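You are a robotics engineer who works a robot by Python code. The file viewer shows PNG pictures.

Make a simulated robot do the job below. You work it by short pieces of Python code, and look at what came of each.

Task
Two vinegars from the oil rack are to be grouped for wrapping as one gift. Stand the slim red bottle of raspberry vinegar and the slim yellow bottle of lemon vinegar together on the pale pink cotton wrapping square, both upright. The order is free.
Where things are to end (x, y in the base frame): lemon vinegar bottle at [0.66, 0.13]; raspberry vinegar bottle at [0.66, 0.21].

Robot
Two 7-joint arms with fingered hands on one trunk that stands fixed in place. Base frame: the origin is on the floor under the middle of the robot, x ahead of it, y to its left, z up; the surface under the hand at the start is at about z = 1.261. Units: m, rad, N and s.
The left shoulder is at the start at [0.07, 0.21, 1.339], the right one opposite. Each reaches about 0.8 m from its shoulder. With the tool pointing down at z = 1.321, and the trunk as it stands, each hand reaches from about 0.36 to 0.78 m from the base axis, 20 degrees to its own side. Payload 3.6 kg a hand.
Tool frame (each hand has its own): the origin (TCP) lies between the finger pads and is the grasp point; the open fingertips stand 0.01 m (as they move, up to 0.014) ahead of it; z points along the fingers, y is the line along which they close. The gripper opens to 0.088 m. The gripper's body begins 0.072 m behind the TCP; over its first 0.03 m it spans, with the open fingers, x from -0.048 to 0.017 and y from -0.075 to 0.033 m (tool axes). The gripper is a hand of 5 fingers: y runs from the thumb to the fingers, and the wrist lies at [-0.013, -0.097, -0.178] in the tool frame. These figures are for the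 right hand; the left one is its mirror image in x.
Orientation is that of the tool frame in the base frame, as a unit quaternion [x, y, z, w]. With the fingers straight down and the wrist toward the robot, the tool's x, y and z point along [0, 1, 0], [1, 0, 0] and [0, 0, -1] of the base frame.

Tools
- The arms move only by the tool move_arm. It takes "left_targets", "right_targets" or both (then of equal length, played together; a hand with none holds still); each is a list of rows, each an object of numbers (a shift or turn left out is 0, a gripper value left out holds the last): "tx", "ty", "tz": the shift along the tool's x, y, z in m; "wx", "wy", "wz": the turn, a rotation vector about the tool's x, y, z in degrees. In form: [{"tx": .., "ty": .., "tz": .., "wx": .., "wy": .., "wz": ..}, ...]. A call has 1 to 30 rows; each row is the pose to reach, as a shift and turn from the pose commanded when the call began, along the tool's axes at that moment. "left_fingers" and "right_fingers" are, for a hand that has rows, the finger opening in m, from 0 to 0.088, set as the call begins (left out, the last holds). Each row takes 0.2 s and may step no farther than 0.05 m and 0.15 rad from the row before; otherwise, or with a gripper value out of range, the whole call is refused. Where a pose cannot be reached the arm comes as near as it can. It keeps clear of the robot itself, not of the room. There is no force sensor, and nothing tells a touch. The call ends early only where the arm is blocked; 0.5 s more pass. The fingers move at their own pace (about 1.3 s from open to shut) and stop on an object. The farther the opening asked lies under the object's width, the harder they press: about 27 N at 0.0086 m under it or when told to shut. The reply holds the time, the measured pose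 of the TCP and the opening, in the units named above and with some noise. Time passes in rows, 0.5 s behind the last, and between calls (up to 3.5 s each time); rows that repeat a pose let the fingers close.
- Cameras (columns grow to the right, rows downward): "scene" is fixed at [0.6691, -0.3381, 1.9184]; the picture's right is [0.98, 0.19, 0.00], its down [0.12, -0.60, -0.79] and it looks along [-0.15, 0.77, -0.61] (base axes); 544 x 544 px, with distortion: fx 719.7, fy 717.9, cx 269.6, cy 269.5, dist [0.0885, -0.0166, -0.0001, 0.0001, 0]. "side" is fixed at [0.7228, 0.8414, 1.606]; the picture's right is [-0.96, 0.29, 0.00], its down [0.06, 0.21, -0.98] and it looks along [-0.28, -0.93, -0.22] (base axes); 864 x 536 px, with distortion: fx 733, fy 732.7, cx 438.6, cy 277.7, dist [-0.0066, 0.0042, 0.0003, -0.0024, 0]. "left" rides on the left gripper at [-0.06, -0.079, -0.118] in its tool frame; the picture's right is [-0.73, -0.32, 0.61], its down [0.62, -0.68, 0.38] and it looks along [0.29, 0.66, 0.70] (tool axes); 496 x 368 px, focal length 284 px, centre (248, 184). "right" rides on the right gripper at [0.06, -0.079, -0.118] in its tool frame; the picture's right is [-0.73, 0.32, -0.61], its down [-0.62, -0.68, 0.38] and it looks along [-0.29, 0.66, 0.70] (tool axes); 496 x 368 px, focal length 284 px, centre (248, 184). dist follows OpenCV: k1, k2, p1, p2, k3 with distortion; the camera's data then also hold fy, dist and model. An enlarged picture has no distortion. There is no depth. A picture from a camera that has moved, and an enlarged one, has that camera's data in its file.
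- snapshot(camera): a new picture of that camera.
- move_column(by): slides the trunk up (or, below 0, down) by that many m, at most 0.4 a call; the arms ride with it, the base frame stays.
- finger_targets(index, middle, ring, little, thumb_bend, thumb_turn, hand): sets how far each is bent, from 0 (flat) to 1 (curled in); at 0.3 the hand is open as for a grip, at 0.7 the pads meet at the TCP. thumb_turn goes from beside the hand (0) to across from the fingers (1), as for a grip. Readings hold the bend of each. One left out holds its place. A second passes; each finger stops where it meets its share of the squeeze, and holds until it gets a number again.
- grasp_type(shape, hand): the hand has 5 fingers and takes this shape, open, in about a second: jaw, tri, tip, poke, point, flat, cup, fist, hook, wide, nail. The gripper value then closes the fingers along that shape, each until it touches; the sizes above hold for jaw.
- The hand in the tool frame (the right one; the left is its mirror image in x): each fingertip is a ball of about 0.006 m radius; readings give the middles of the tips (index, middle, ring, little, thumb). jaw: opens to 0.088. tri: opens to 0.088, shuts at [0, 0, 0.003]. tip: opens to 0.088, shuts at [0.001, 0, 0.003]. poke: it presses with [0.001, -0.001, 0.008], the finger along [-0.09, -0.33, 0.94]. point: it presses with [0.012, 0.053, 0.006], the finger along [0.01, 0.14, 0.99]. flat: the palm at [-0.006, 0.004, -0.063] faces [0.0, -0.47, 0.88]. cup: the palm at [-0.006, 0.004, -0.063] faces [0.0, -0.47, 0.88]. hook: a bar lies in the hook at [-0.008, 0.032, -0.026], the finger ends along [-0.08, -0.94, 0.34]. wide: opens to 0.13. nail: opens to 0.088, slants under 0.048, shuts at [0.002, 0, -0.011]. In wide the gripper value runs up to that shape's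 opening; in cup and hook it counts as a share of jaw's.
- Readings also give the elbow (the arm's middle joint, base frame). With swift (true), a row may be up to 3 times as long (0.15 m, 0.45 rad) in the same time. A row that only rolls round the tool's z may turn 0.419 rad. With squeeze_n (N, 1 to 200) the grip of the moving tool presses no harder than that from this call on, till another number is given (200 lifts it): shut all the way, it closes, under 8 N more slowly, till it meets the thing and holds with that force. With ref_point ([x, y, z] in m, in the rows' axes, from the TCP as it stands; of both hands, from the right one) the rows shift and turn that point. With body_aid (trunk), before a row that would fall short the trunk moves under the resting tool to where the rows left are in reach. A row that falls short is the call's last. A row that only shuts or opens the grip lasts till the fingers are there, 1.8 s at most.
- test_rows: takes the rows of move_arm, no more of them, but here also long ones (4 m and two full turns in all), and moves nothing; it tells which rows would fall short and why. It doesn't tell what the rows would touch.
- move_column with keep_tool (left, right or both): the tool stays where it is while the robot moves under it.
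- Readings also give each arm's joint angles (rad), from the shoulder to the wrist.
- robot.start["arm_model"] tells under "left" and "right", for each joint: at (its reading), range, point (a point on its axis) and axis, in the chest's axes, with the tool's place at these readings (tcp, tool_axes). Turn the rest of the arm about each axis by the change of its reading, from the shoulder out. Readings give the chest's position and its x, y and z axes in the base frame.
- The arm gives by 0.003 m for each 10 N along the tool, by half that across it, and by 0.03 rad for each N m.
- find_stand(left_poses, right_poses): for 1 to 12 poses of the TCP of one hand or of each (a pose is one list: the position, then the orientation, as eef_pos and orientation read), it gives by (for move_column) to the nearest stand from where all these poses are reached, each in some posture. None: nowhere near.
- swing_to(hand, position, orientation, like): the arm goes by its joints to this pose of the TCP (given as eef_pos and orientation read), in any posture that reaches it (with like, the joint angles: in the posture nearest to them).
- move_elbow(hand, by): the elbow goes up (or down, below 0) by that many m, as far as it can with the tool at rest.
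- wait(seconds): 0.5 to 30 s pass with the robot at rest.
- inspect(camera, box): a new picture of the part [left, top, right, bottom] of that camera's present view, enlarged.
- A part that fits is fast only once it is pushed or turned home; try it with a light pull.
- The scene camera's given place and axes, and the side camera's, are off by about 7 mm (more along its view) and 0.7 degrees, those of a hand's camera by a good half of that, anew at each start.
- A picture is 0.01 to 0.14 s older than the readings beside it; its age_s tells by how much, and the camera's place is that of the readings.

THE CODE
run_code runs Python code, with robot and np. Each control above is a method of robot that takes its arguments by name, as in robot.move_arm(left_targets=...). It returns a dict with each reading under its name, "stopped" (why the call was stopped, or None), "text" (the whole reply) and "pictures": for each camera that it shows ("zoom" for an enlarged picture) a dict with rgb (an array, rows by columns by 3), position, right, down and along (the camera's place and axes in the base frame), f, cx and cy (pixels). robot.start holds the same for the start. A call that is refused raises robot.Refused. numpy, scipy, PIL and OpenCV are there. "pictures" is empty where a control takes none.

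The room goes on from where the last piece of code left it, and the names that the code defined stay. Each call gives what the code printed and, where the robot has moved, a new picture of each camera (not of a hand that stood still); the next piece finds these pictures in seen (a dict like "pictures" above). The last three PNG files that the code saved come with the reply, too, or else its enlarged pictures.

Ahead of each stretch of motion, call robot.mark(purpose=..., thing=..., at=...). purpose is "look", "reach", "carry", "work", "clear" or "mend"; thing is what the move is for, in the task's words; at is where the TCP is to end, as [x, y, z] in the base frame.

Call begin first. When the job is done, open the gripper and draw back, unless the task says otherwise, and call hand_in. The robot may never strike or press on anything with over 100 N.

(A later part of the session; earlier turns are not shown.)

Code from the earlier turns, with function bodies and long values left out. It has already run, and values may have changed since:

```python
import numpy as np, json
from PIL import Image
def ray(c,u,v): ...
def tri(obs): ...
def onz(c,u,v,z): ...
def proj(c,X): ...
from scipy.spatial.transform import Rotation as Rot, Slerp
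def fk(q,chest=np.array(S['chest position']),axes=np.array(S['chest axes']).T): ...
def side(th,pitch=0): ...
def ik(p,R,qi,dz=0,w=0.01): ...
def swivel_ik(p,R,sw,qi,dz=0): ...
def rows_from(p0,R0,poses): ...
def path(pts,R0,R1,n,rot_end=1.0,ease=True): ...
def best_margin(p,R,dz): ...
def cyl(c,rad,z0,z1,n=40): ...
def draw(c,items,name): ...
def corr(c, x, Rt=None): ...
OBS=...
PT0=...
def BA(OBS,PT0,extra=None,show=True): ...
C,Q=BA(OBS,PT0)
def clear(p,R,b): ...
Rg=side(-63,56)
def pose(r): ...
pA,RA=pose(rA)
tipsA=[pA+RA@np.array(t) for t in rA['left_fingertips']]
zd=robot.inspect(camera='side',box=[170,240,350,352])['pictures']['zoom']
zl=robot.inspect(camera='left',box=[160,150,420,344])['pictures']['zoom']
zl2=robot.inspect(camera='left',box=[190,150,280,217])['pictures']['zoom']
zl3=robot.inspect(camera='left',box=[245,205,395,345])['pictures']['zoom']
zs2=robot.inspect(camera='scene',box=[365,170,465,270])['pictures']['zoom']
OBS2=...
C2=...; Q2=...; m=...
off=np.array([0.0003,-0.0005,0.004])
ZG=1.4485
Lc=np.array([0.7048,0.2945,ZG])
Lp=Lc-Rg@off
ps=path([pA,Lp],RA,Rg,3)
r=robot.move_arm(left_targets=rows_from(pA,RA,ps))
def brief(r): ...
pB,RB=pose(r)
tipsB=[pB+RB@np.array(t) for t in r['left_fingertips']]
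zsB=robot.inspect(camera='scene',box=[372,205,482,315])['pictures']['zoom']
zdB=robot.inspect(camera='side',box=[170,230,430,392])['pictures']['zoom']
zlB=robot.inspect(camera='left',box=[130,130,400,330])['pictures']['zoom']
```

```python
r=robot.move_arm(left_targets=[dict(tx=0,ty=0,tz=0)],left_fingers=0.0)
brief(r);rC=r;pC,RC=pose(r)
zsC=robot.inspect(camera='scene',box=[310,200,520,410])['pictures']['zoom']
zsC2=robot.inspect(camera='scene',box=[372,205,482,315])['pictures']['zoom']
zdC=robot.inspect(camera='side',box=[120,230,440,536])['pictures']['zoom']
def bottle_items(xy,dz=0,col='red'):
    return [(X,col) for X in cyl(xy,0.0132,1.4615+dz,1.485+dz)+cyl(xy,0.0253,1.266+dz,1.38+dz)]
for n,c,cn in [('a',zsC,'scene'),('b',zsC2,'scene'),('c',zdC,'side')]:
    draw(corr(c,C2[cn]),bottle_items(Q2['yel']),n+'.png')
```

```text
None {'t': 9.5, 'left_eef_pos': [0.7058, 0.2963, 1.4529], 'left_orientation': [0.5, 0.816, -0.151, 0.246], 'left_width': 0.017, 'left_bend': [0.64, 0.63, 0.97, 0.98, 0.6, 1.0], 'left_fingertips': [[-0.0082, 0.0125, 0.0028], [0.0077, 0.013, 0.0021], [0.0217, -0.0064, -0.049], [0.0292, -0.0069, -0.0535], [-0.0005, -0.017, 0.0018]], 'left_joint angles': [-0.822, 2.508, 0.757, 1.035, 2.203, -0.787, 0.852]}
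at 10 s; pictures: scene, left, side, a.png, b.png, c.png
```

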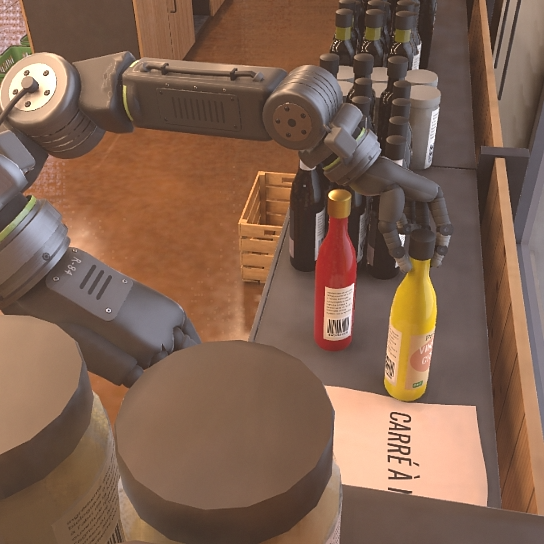

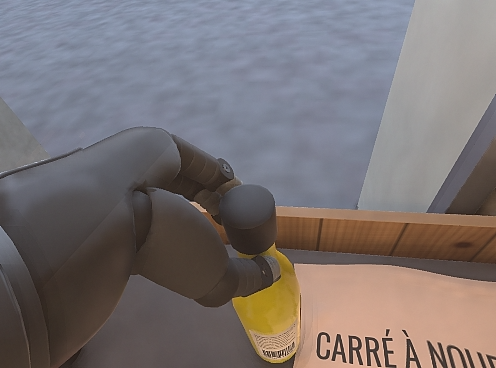

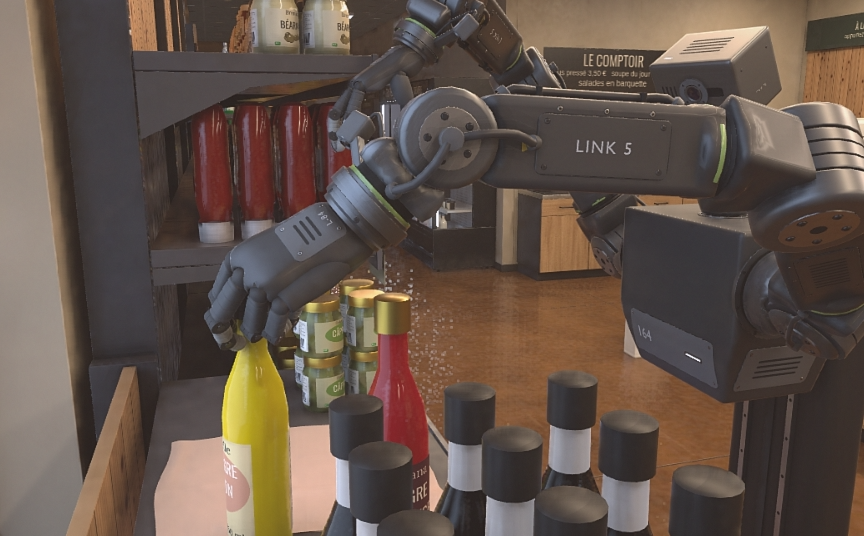

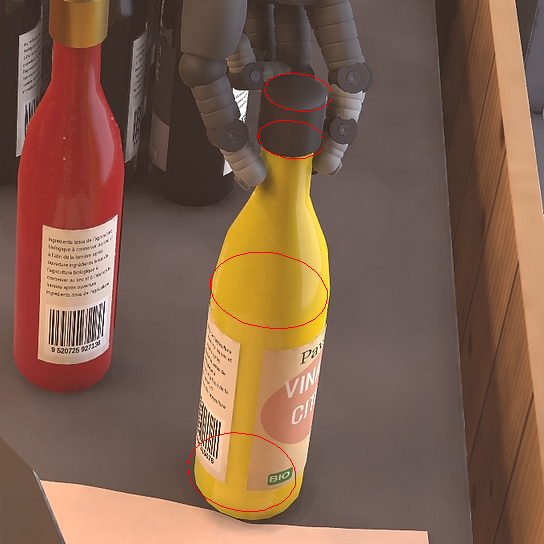

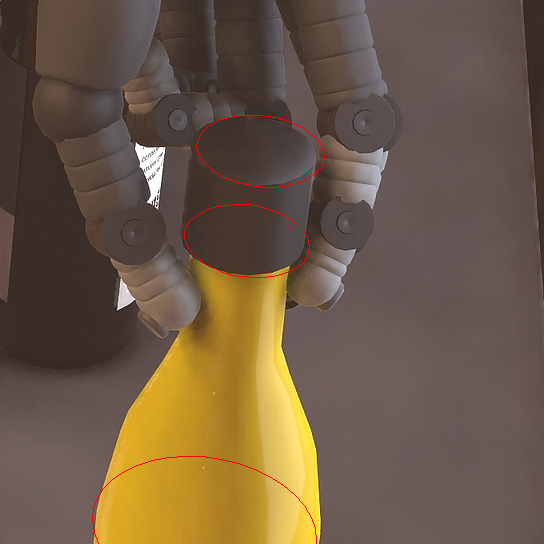

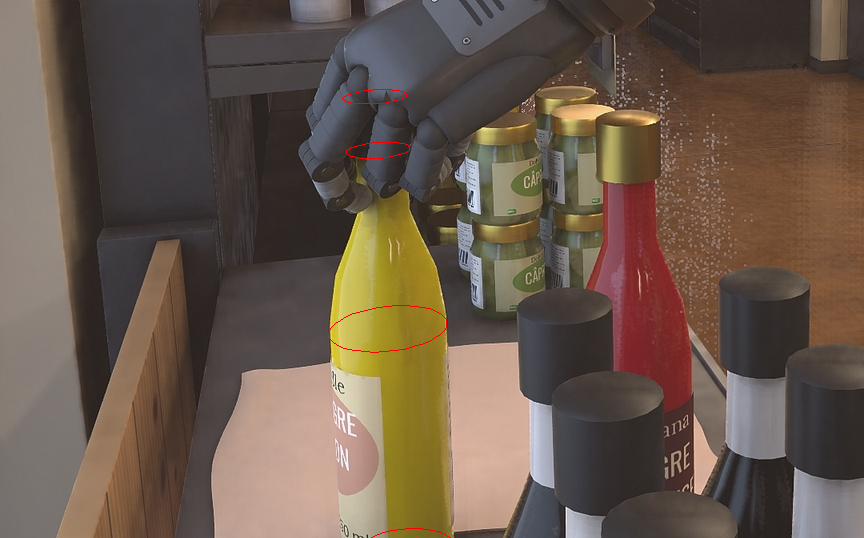

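```python
hold=np.array([-0.0003,-0.002,0.002])
ax=pC+RC@hold;print(ax)
Lq=pC+np.array([0.66-ax[0],0.13-0.001-ax[1],0])
U=np.array([0,0,1.])
ps=path([pC,pC+0.018*U+[-0.001,-0.005,0],pC+(Lq-pC)*0.25+0.027*U,pC+(Lq-pC)*0.8+0.025*U,Lq+0.012*U],RC,RC,11)
rows=rows_from(pC,RC,ps)
t=robot.test_rows(left_targets=rows+rows_from(pC,RC,[(Lq,RC)]));print(t['text'])
print([clear(p,R,Q2['red']) for p,R in ps])
if 'every row' in t['text']:
    robot.mark(purpose='carry',thing='lemon vinegar bottle',at=[float(v) for v in Lq])
    r=robot.move_arm(left_targets=rows);brief(r);rD=r;pD,RD=pose(r)
    print(pD-ps[-1][0],np.degrees(Rot.from_matrix(RD@RC.T).as_rotvec()))
    zsD=robot.inspect(camera='scene',box=[260,240,540,520])['pictures']['zoom']
    zdD=robot.inspect(camera='side',box=[150,220,480,520])['pictures']['zoom']
    zrD=robot.snapshot(camera='right')['pictures']['right']
    dz=pD[2]-pC[2]
    for n,c,cn in [('a',zsD,'scene'),('b',zdD,'side'),('c',zrD,'right')]:
        draw(corr(c,C2[cn]),bottle_items([0.66,0.13],dz),n+'.png')
```

```text
[0.705 0.294 1.451]
every row is in reach
left fingertips at the last pose, as now bent (base frame): [[0.674, 0.13, 1.455], [0.669, 0.142, 1.446], [0.634, 0.169, 1.482], [0.628, 0.177, 1.481], [0.645, 0.123, 1.451]]
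[0.027, 0.037, 0.045, 0.054, 0.067, 0.083, 0.1, 0.117, 0.131, 0.141, 0.146]
None {'t': 12.3, 'left_eef_pos': [0.6595, 0.1308, 1.4654], 'left_orientation': [0.499, 0.817, -0.152, 0.247], 'left_width': 0.0148, 'left_bend': [0.64, 0.63, 1.0, 1.0, 0.6, 1.0], 'left_fingertips': [[-0.0043, 0.0119, 0.0032], [0.0077, 0.013, 0.0021], [0.0206, -0.0038, -0.0552], [0.0305, -0.0051, -0.0599], [-0.0005, -0.017, 0.0018]], 'left_joint angles': [-0.894, 2.553, 1.185, 1.4, 1.604, -0.99, 1.534]}
[-0.002 -0.     0.   ] [-0.162  0.009  0.14 ]
at 12 s; pictures: scene, left, side, a.png, b.png, c.png
```

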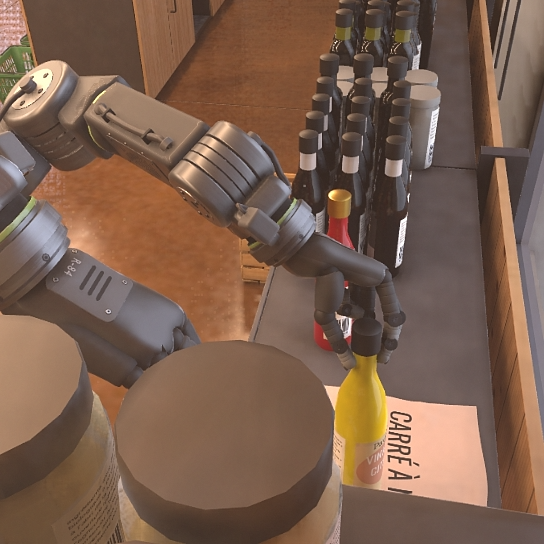

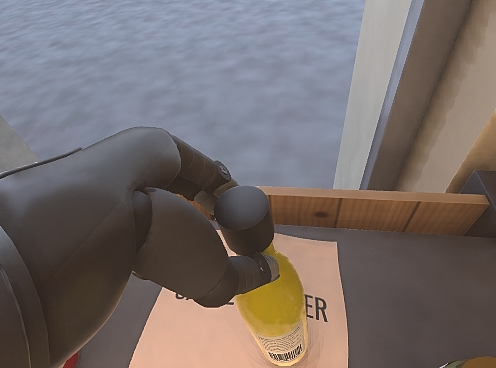

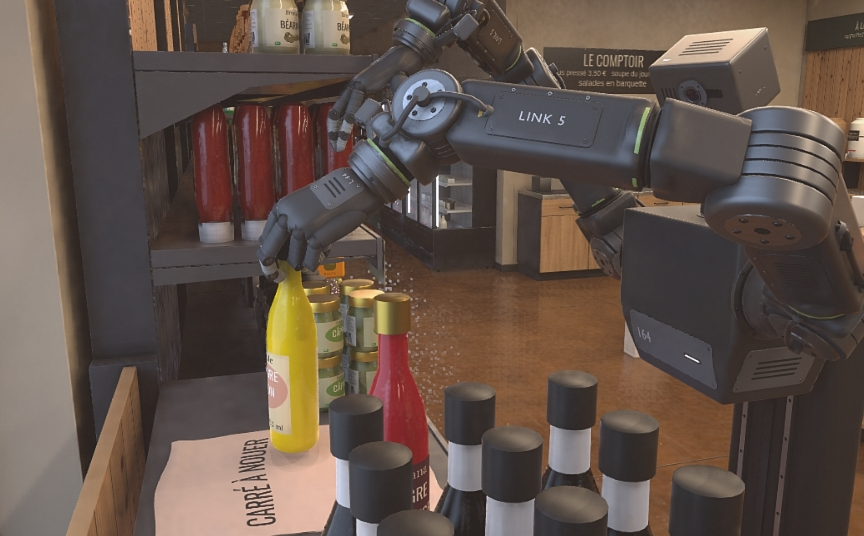

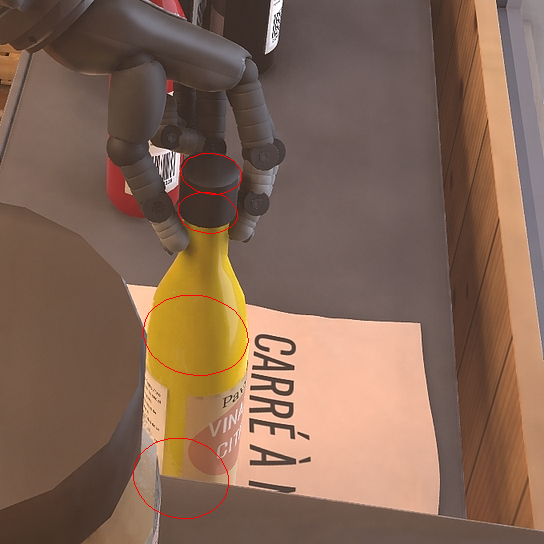

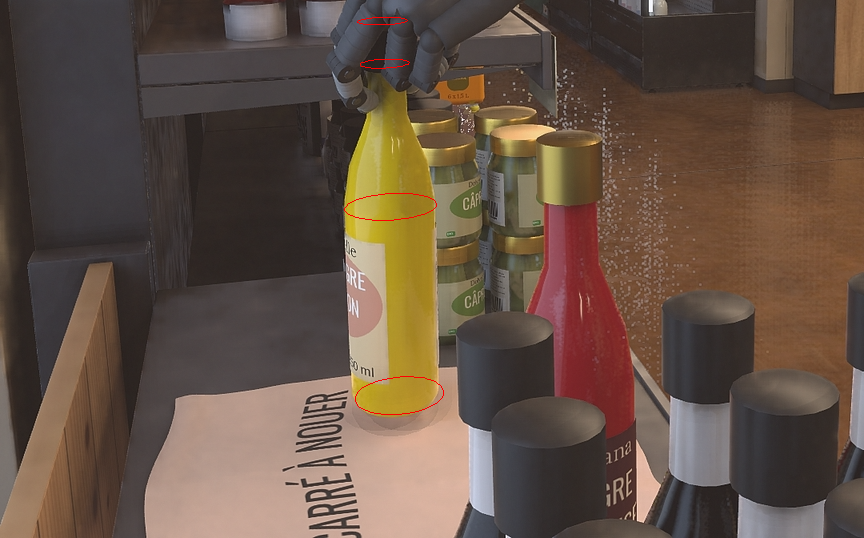

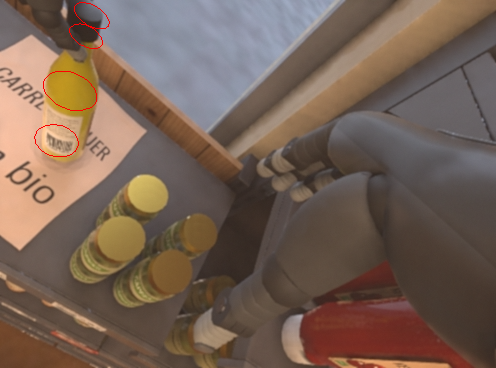

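```python
zlD=robot.inspect(camera='left',box=[180,180,360,368])['pictures']['zoom']
zrD=robot.inspect(camera='right',box=[0,0,170,175])['pictures']['zoom']
zdD=robot.inspect(camera='side',box=[220,250,370,470])['pictures']['zoom']
def bot3(top,base,col='red'):
    top=np.array(top);base=np.array(base);a=(top-base)/np.linalg.norm(top-base)
    e1=np.cross(a,[0,1,0]);e1/=np.linalg.norm(e1);e2=np.cross(a,e1);t=np.linspace(0,2*np.pi,40)[:,None]
    return [(base+a*h+rad*(np.cos(t)*e1+np.sin(t)*e2),col) for h,rad in [(0.004,.0245),(0.06,.0248),(0.12,.0248),(0.2,.013),(0.2235,.013)]]
def big(c,k=2):
    d=dict(c);d['rgb']=np.array(Image.fromarray(c['rgb']).resize((c['rgb'].shape[1]*k,c['rgb'].shape[0]*k),Image.BICUBIC))
    d['f']=c['f']*k;d['cx']=c['cx']*k+(k-1)/2;d['cy']=c['cy']*k+(k-1)/2;return d
top=[0.660,0.133,1.4975];base=[0.662,0.123,1.274]
for n,c,cn in [('a',zlD,'left'),('b',zrD,'right'),('c',zdD,'side')]:
    draw(big(corr(c,C2[cn])),bot3(top,base),n+'.png')
```

```text
at 12 s; pictures: a.png, b.png, c.png
```

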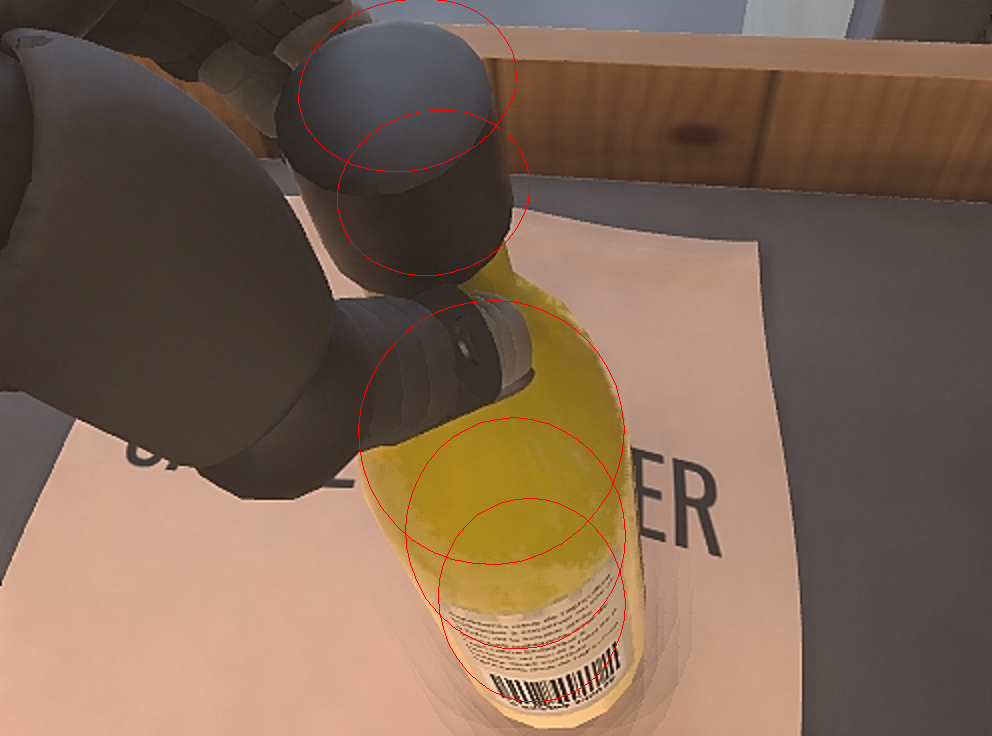

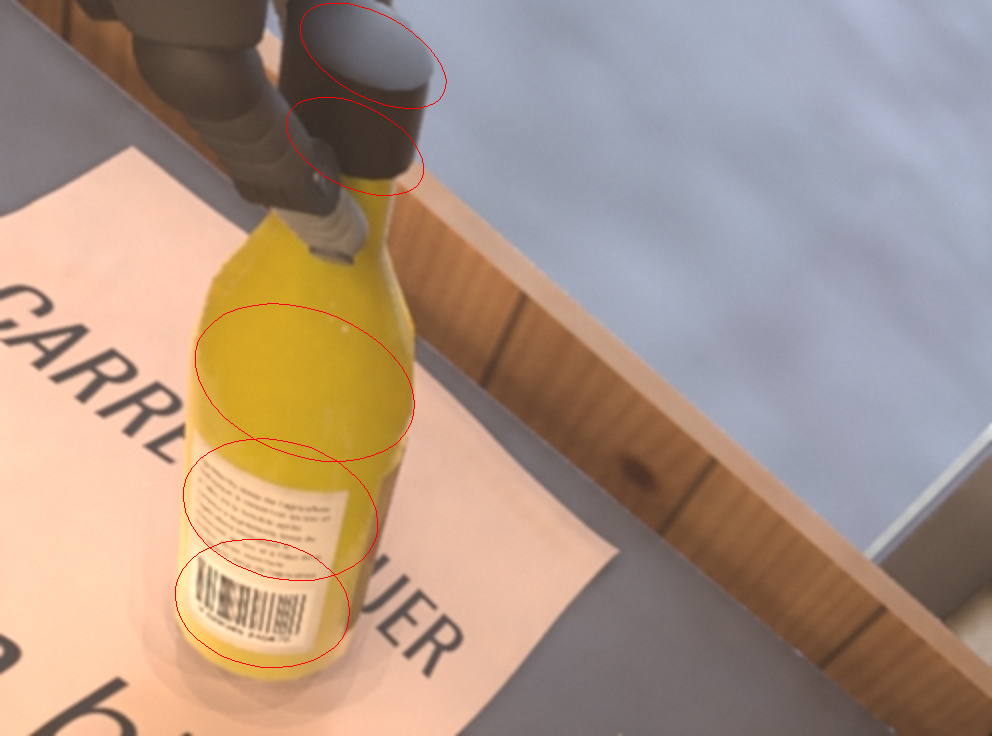

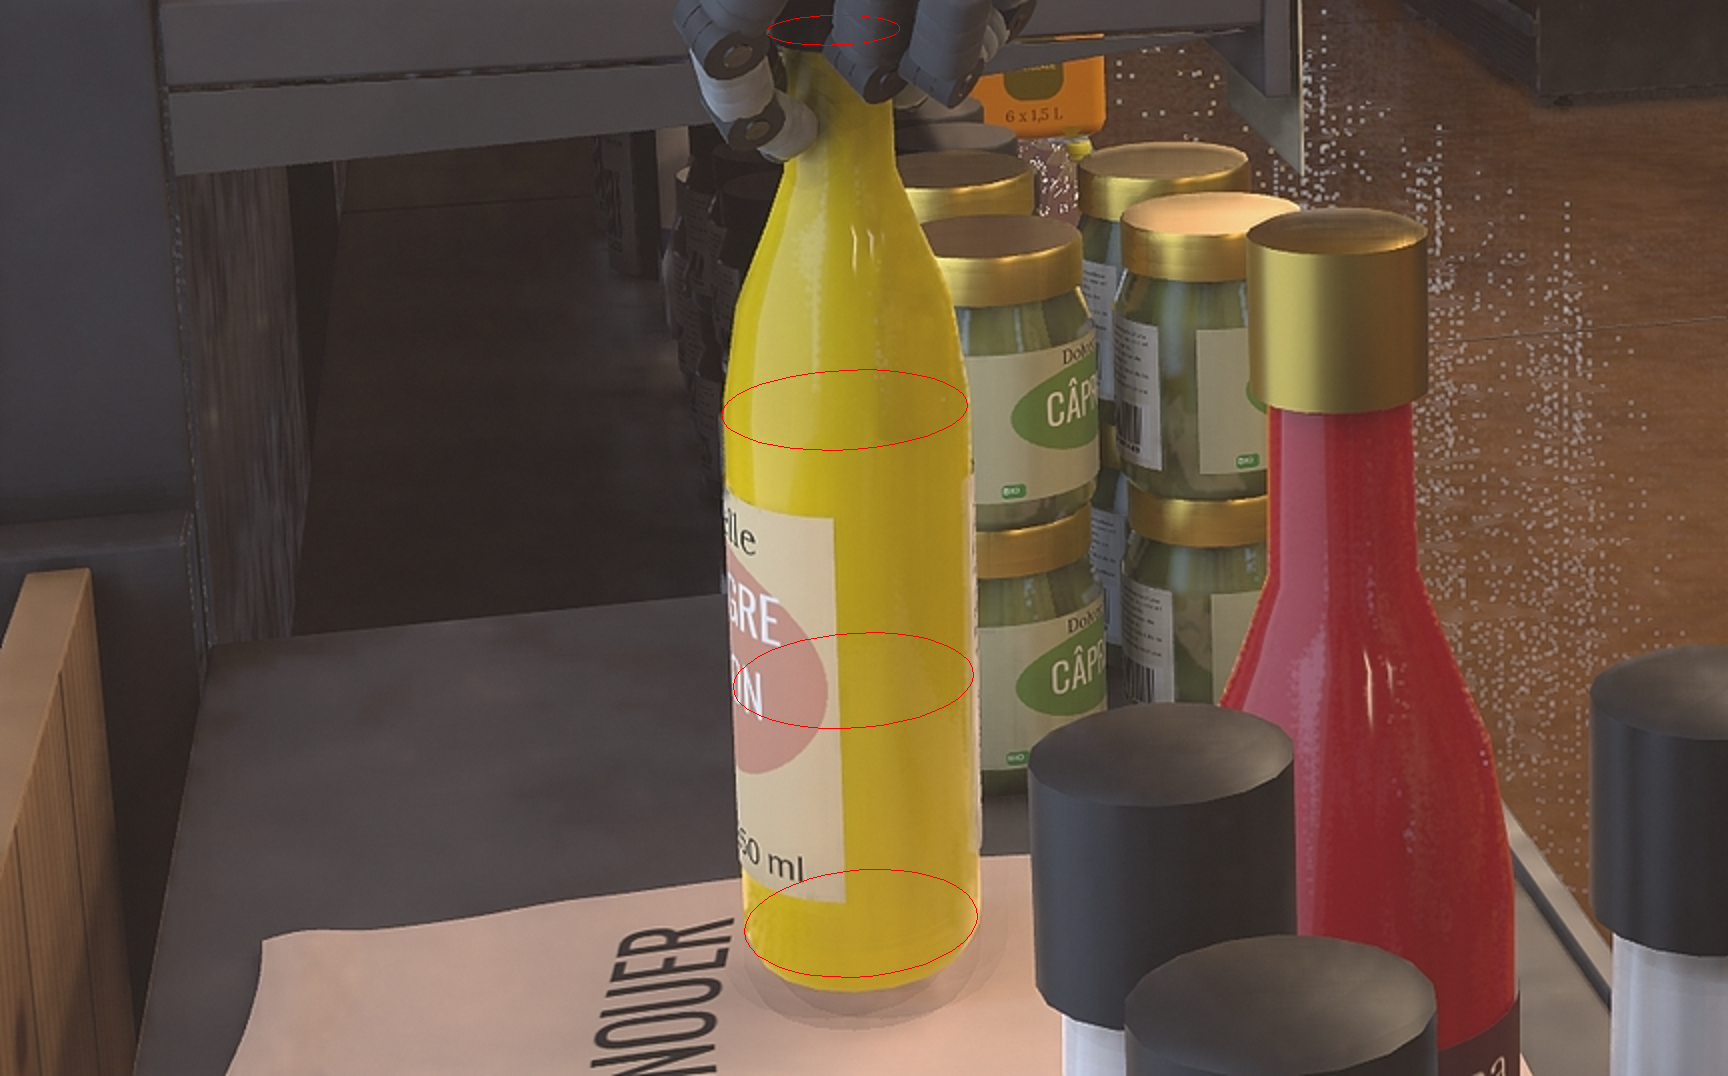

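```python
for yaw in [0,-2,-4,-6]:
    dR=Rot.from_rotvec([0,0,np.radians(yaw)]).as_matrix()@Rot.from_rotvec(np.radians([3.4,0.4,0])).as_matrix()
    Rn=dR@RD
    pin=pD+RD@hold
    pin2=pin+[0.0008,-0.003,-0.0122]
    pn=pin2-Rn@hold
    ps=path([pD,pn],RD,Rn,3,0.7)
    rows=rows_from(pD,RD,ps)
    t=robot.test_rows(left_targets=rows);print(yaw,t['text'].split('\n')[0],best_margin(pn,Rn,0.06),pin,pn)
```

```text
0 every row is in reach (np.float64(0.01), 10, array([-1.055,  2.557,  1.403,  1.381,  1.425, -1.135,  1.52 ])) [0.658 0.129 1.464] [0.66  0.128 1.453]
-2 every row is in reach (np.float64(0.01), 10, array([-1.053,  2.552,  1.397,  1.374,  1.454, -1.112,  1.474])) [0.658 0.129 1.464] [0.66  0.128 1.453]
-4 every row is in reach (np.float64(0.02), 10, array([-1.052,  2.547,  1.391,  1.365,  1.484, -1.089,  1.426])) [0.658 0.129 1.464] [0.66  0.128 1.453]
-6 every row is in reach (np.float64(0.02), 10, array([-1.051,  2.543,  1.386,  1.356,  1.516, -1.068,  1.376])) [0.658 0.129 1.464] [0.661 0.128 1.453]
at 12 s; pictures: scene, side
```

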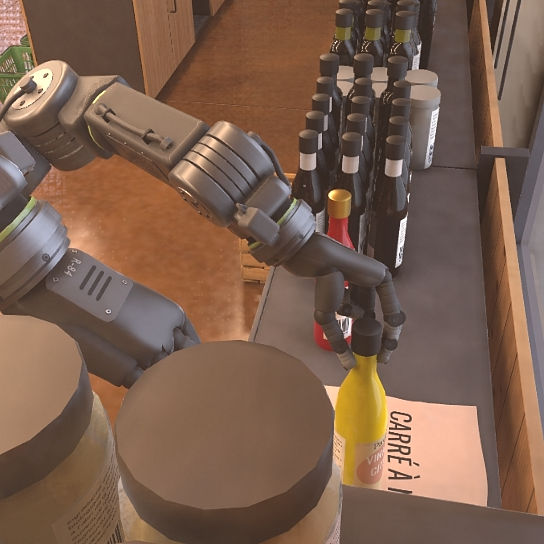

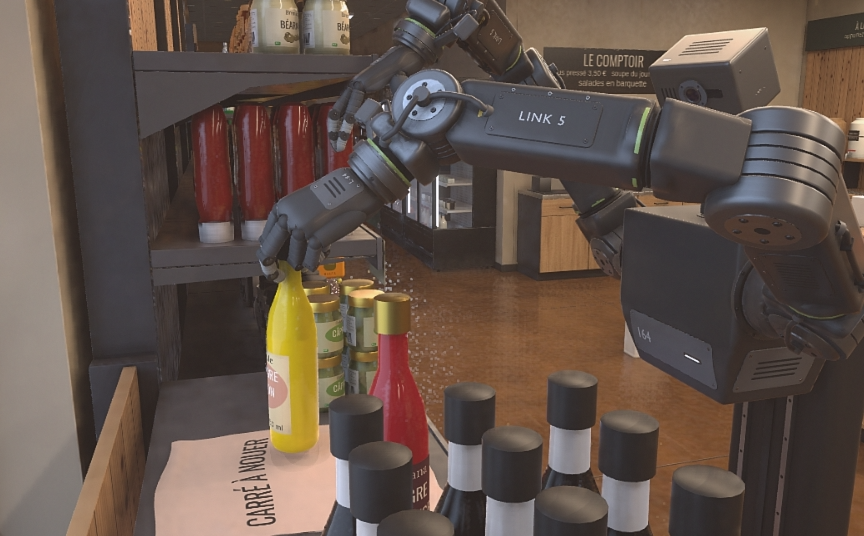

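```python
dR=Rot.from_rotvec([0,0,np.radians(-2)]).as_matrix()@Rot.from_rotvec(np.radians([3.4,0.4,0])).as_matrix()
Rn=dR@RD;pin2=pin+[0.001,-0.002,-0.0122];pn=pin2-Rn@hold
ps=path([pD,pn],RD,Rn,4,0.65)
r=robot.move_arm(left_targets=rows_from(pD,RD,ps));brief(r);rE=r;pE,RE=pose(r)
print(pE-pn,np.degrees(Rot.from_matrix(RE@Rn.T).as_rotvec()))
zlE=robot.inspect(camera='left',box=[180,180,360,368])['pictures']['zoom']
zrE=robot.inspect(camera='right',box=[0,0,170,175])['pictures']['zoom']
zdE=robot.inspect(camera='side',box=[220,250,370,470])['pictures']['zoom']
top=[0.660,0.131,1.4855];base=[0.660,0.131,1.262]
for n,c,cn in [('a',zlE,'left'),('b',zrE,'right'),('c',zdE,'side')]:
    draw(big(corr(c,C2[cn])),bot3(top,base),n+'.png')
```

```text
None {'t': 13.6, 'left_eef_pos': [0.6594, 0.1279, 1.4546], 'left_orientation': [0.52, 0.813, -0.134, 0.227], 'left_width': 0.0143, 'left_bend': [0.65, 0.63, 1.0, 1.0, 0.6, 1.0], 'left_fingertips': [[-0.0057, 0.0118, 0.0038], [0.0076, 0.013, 0.0028], [0.0206, -0.0038, -0.0552], [0.0305, -0.0051, -0.0599], [-0.0005, -0.017, 0.0018]], 'left_joint angles': [-0.96, 2.555, 1.264, 1.396, 1.538, -1.044, 1.487]}
[-0.001 -0.001  0.001] [-0.055  0.025 -0.032]
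at 14 s; pictures: scene, left, side, a.png, b.png, c.png
```

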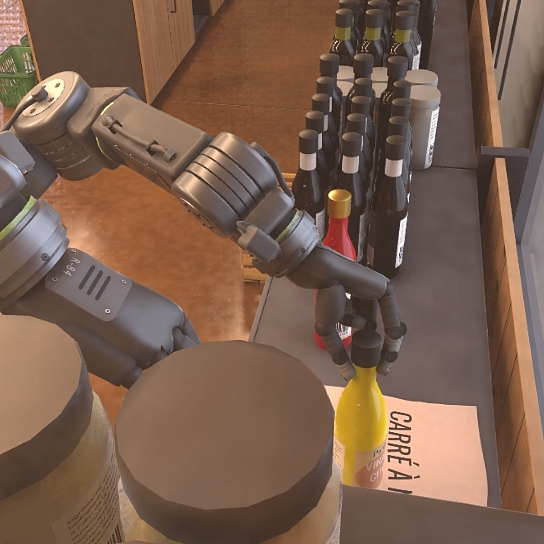

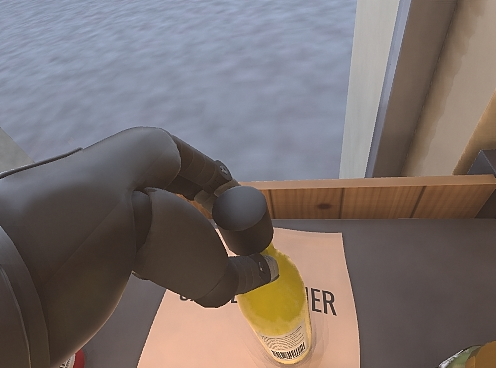

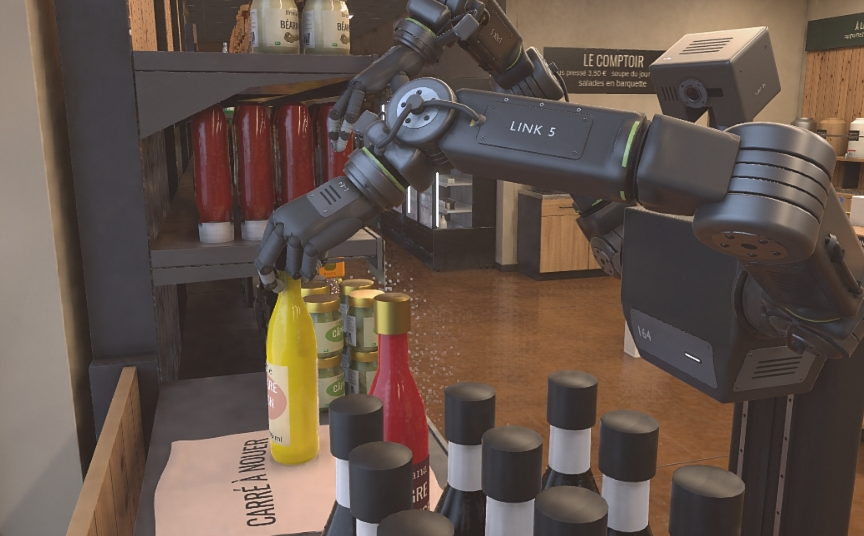

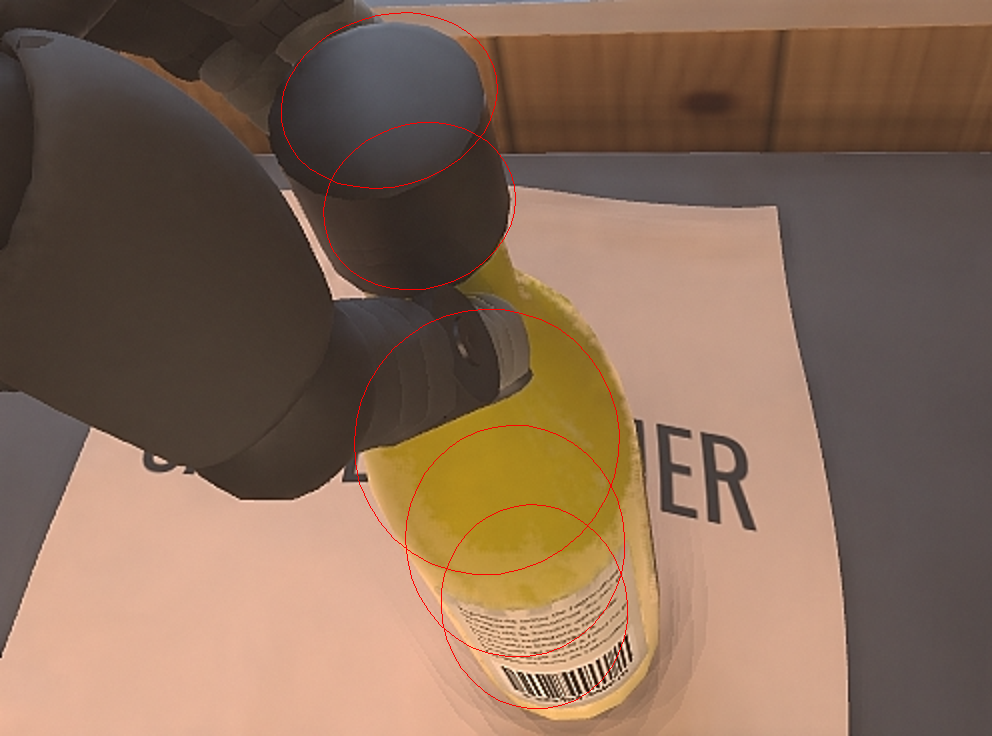

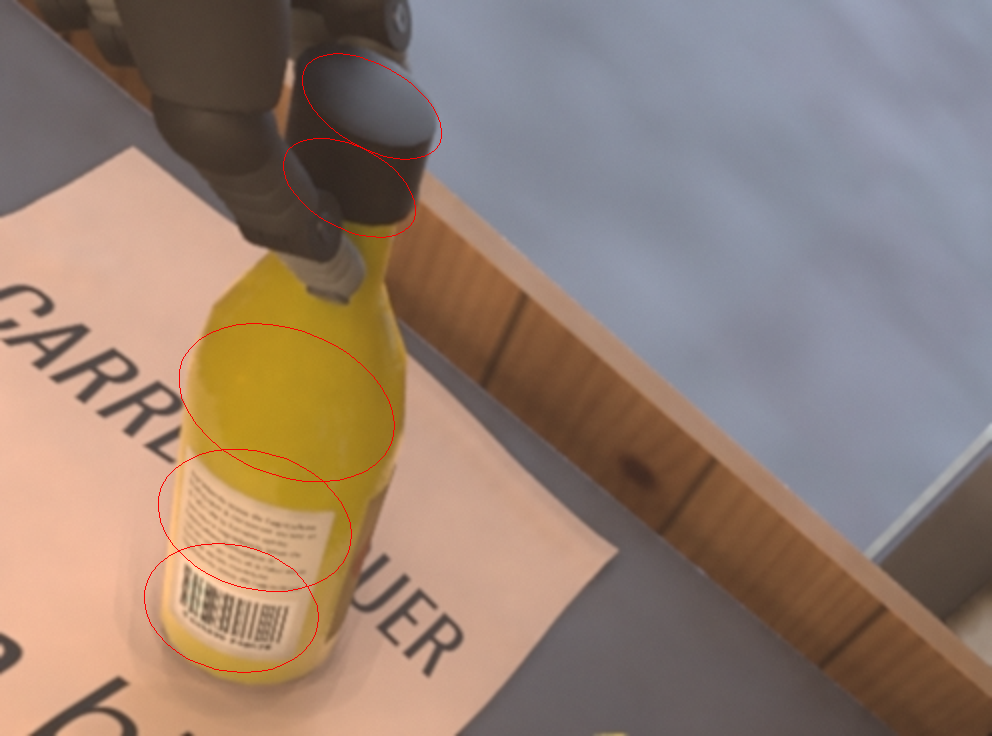

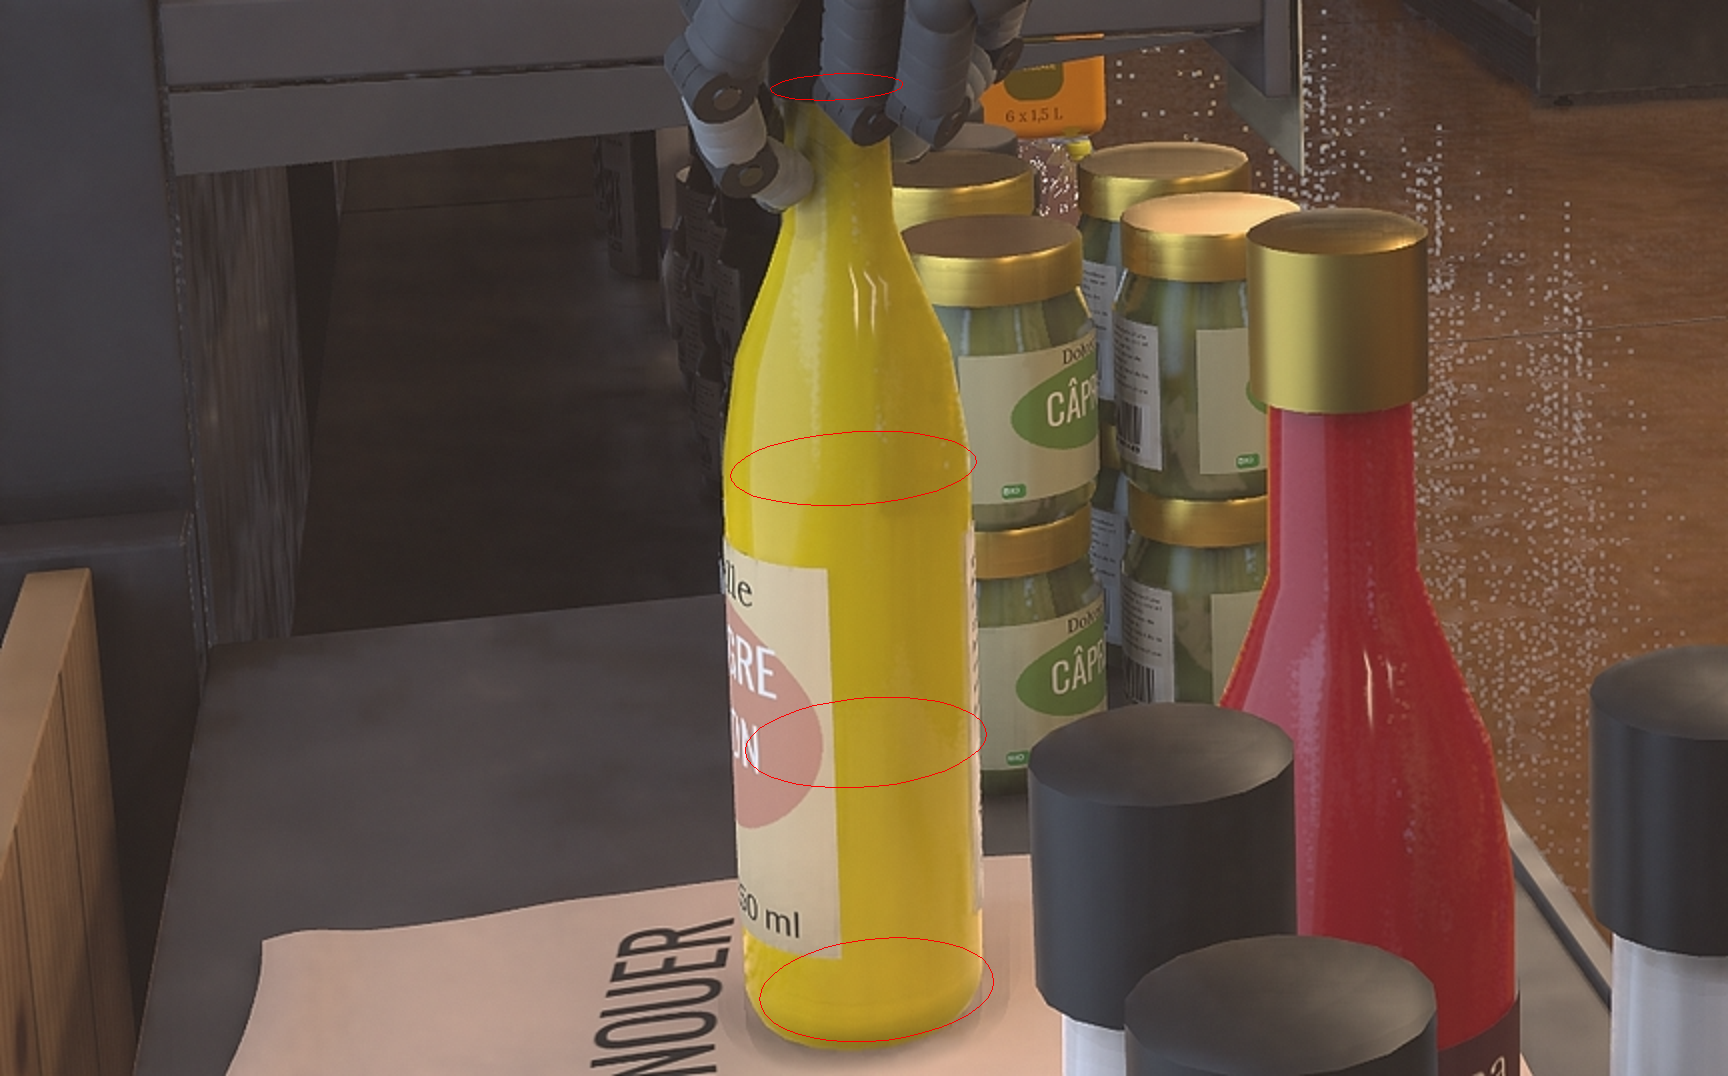

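```python
Rg2=side(-65,62)
Rc=np.array([0.6098,0.359,ZG]);off2=np.array([-0.0003,-0.0015,0.0025])
Rp=Rc-Rg2@off2;pre2=Rp-0.042*Rg2[:,2]
b1=pE-0.0015*U
back=pE-0.062*RE[:,2]+[0,0.008,0.003]
ps1=[(b1,RE)]*3+path([b1,back],RE,RE,3)
ps2=path([back,[0.628,0.25,1.525],[0.607,0.345,1.518],pre2],RE,Rg2,9)
print([clear(p,R,Rc) for p,R in ps2]);print([clear(p,R,(0.663,0.126)) for p,R in ps1+ps2])
Rq=np.array([0.66,0.21,ZG])-Rg2@off2
t=robot.test_rows(left_targets=rows_from(pE,RE,ps1+ps2+[(Rp,Rg2),(Rp+0.025*U,Rg2),(Rq+0.025*U,Rg2),(Rq,Rg2),(Rq-0.07*Rg2[:,2],Rg2)]));print(t['text'].split('\n')[0])
if 'every row' in t['text']:
    robot.mark(purpose='clear',thing='lemon vinegar bottle',at=[float(v) for v in back])
    r=robot.move_arm(left_targets=rows_from(pE,RE,ps1),left_fingers=0.07);brief(r)
    if r['stopped'] is None:
        pF,RF=pose(r)
        ps2=path([pF,[0.628,0.25,1.525],[0.607,0.345,1.518],pre2],RF,Rg2,9)
        robot.mark(purpose='reach',thing='raspberry vinegar bottle',at=[float(v) for v in Rp])
        r=robot.move_arm(left_targets=rows_from(pF,RF,ps2));brief(r);rG=r;pG,RG=pose(r)
        print(pG-pre2,np.degrees(Rot.from_matrix(RG@Rg2.T).as_rotvec()))
        tipsG=[pG+RG@np.array(t) for t in r['left_fingertips']]
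        zsG=robot.inspect(camera='scene',box=[285,135,395,245])['pictures']['zoom']
        zdG=robot.inspect(camera='side',box=[310,250,490,362])['pictures']['zoom']
        zlG=robot.inspect(camera='left',box=[170,150,400,345])['pictures']['zoom']
        for n,c,cn in [('a',zsG,'scene'),('b',zdG,'side'),('c',zlG,'left')]:
            c2=corr(c,C2[cn])
            draw(big(c2),[(X,'lime') for X in cyl(Q2['red'],0.0131,1.4612,1.4845)]+[((t+m)[None],'cyan') for t in tipsG],n+'.png')
```

```text
[0.115, 0.099, 0.077, 0.053, 0.035, 0.027, 0.03, 0.031, 0.031]
[0.013, 0.013, 0.013, 0.027, 0.036, 0.048, 0.054, 0.069, 0.093, 0.122, 0.155, 0.186, 0.212, 0.226, 0.232]
every row is in reach
None {'t': 16.0, 'left_eef_pos': [0.6469, 0.1664, 1.5104], 'left_orientation': [0.519, 0.813, -0.135, 0.226], 'left_width': 0.0713, 'left_bend': [0.38, 0.38, 0.95, 0.96, 0.38, 0.98], 'left_fingertips': [[-0.0076, 0.0414, 0.0041], [0.0067, 0.0413, 0.0045], [0.0207, -0.0051, -0.047], [0.0308, -0.0069, -0.0517], [-0.0002, -0.0417, 0.0032]], 'left_joint angles': [-0.885, 2.512, 1.312, 1.311, 1.639, -1.145, 1.328]}
None {'t': 18.9, 'left_eef_pos': [0.6029, 0.3774, 1.4866], 'left_orientation': [0.522, 0.818, -0.13, 0.205], 'left_width': 0.0713, 'left_bend': [0.38, 0.38, 0.95, 0.96, 0.38, 0.98], 'left_fingertips': [[-0.0076, 0.0414, 0.0041], [0.0067, 0.0413, 0.0045], [0.0207, -0.0051, -0.047], [0.0308, -0.0069, -0.0517], [-0.0002, -0.0417, 0.0032]], 'left_joint angles': [-0.773, 2.117, 1.171, 1.293, 1.778, -1.175, 0.846]}
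[ 0.001 -0.001 -0.001] [-0.049 -0.107 -0.068]
at 19 s; pictures: scene, left, side, a.png, b.png, c.png
```

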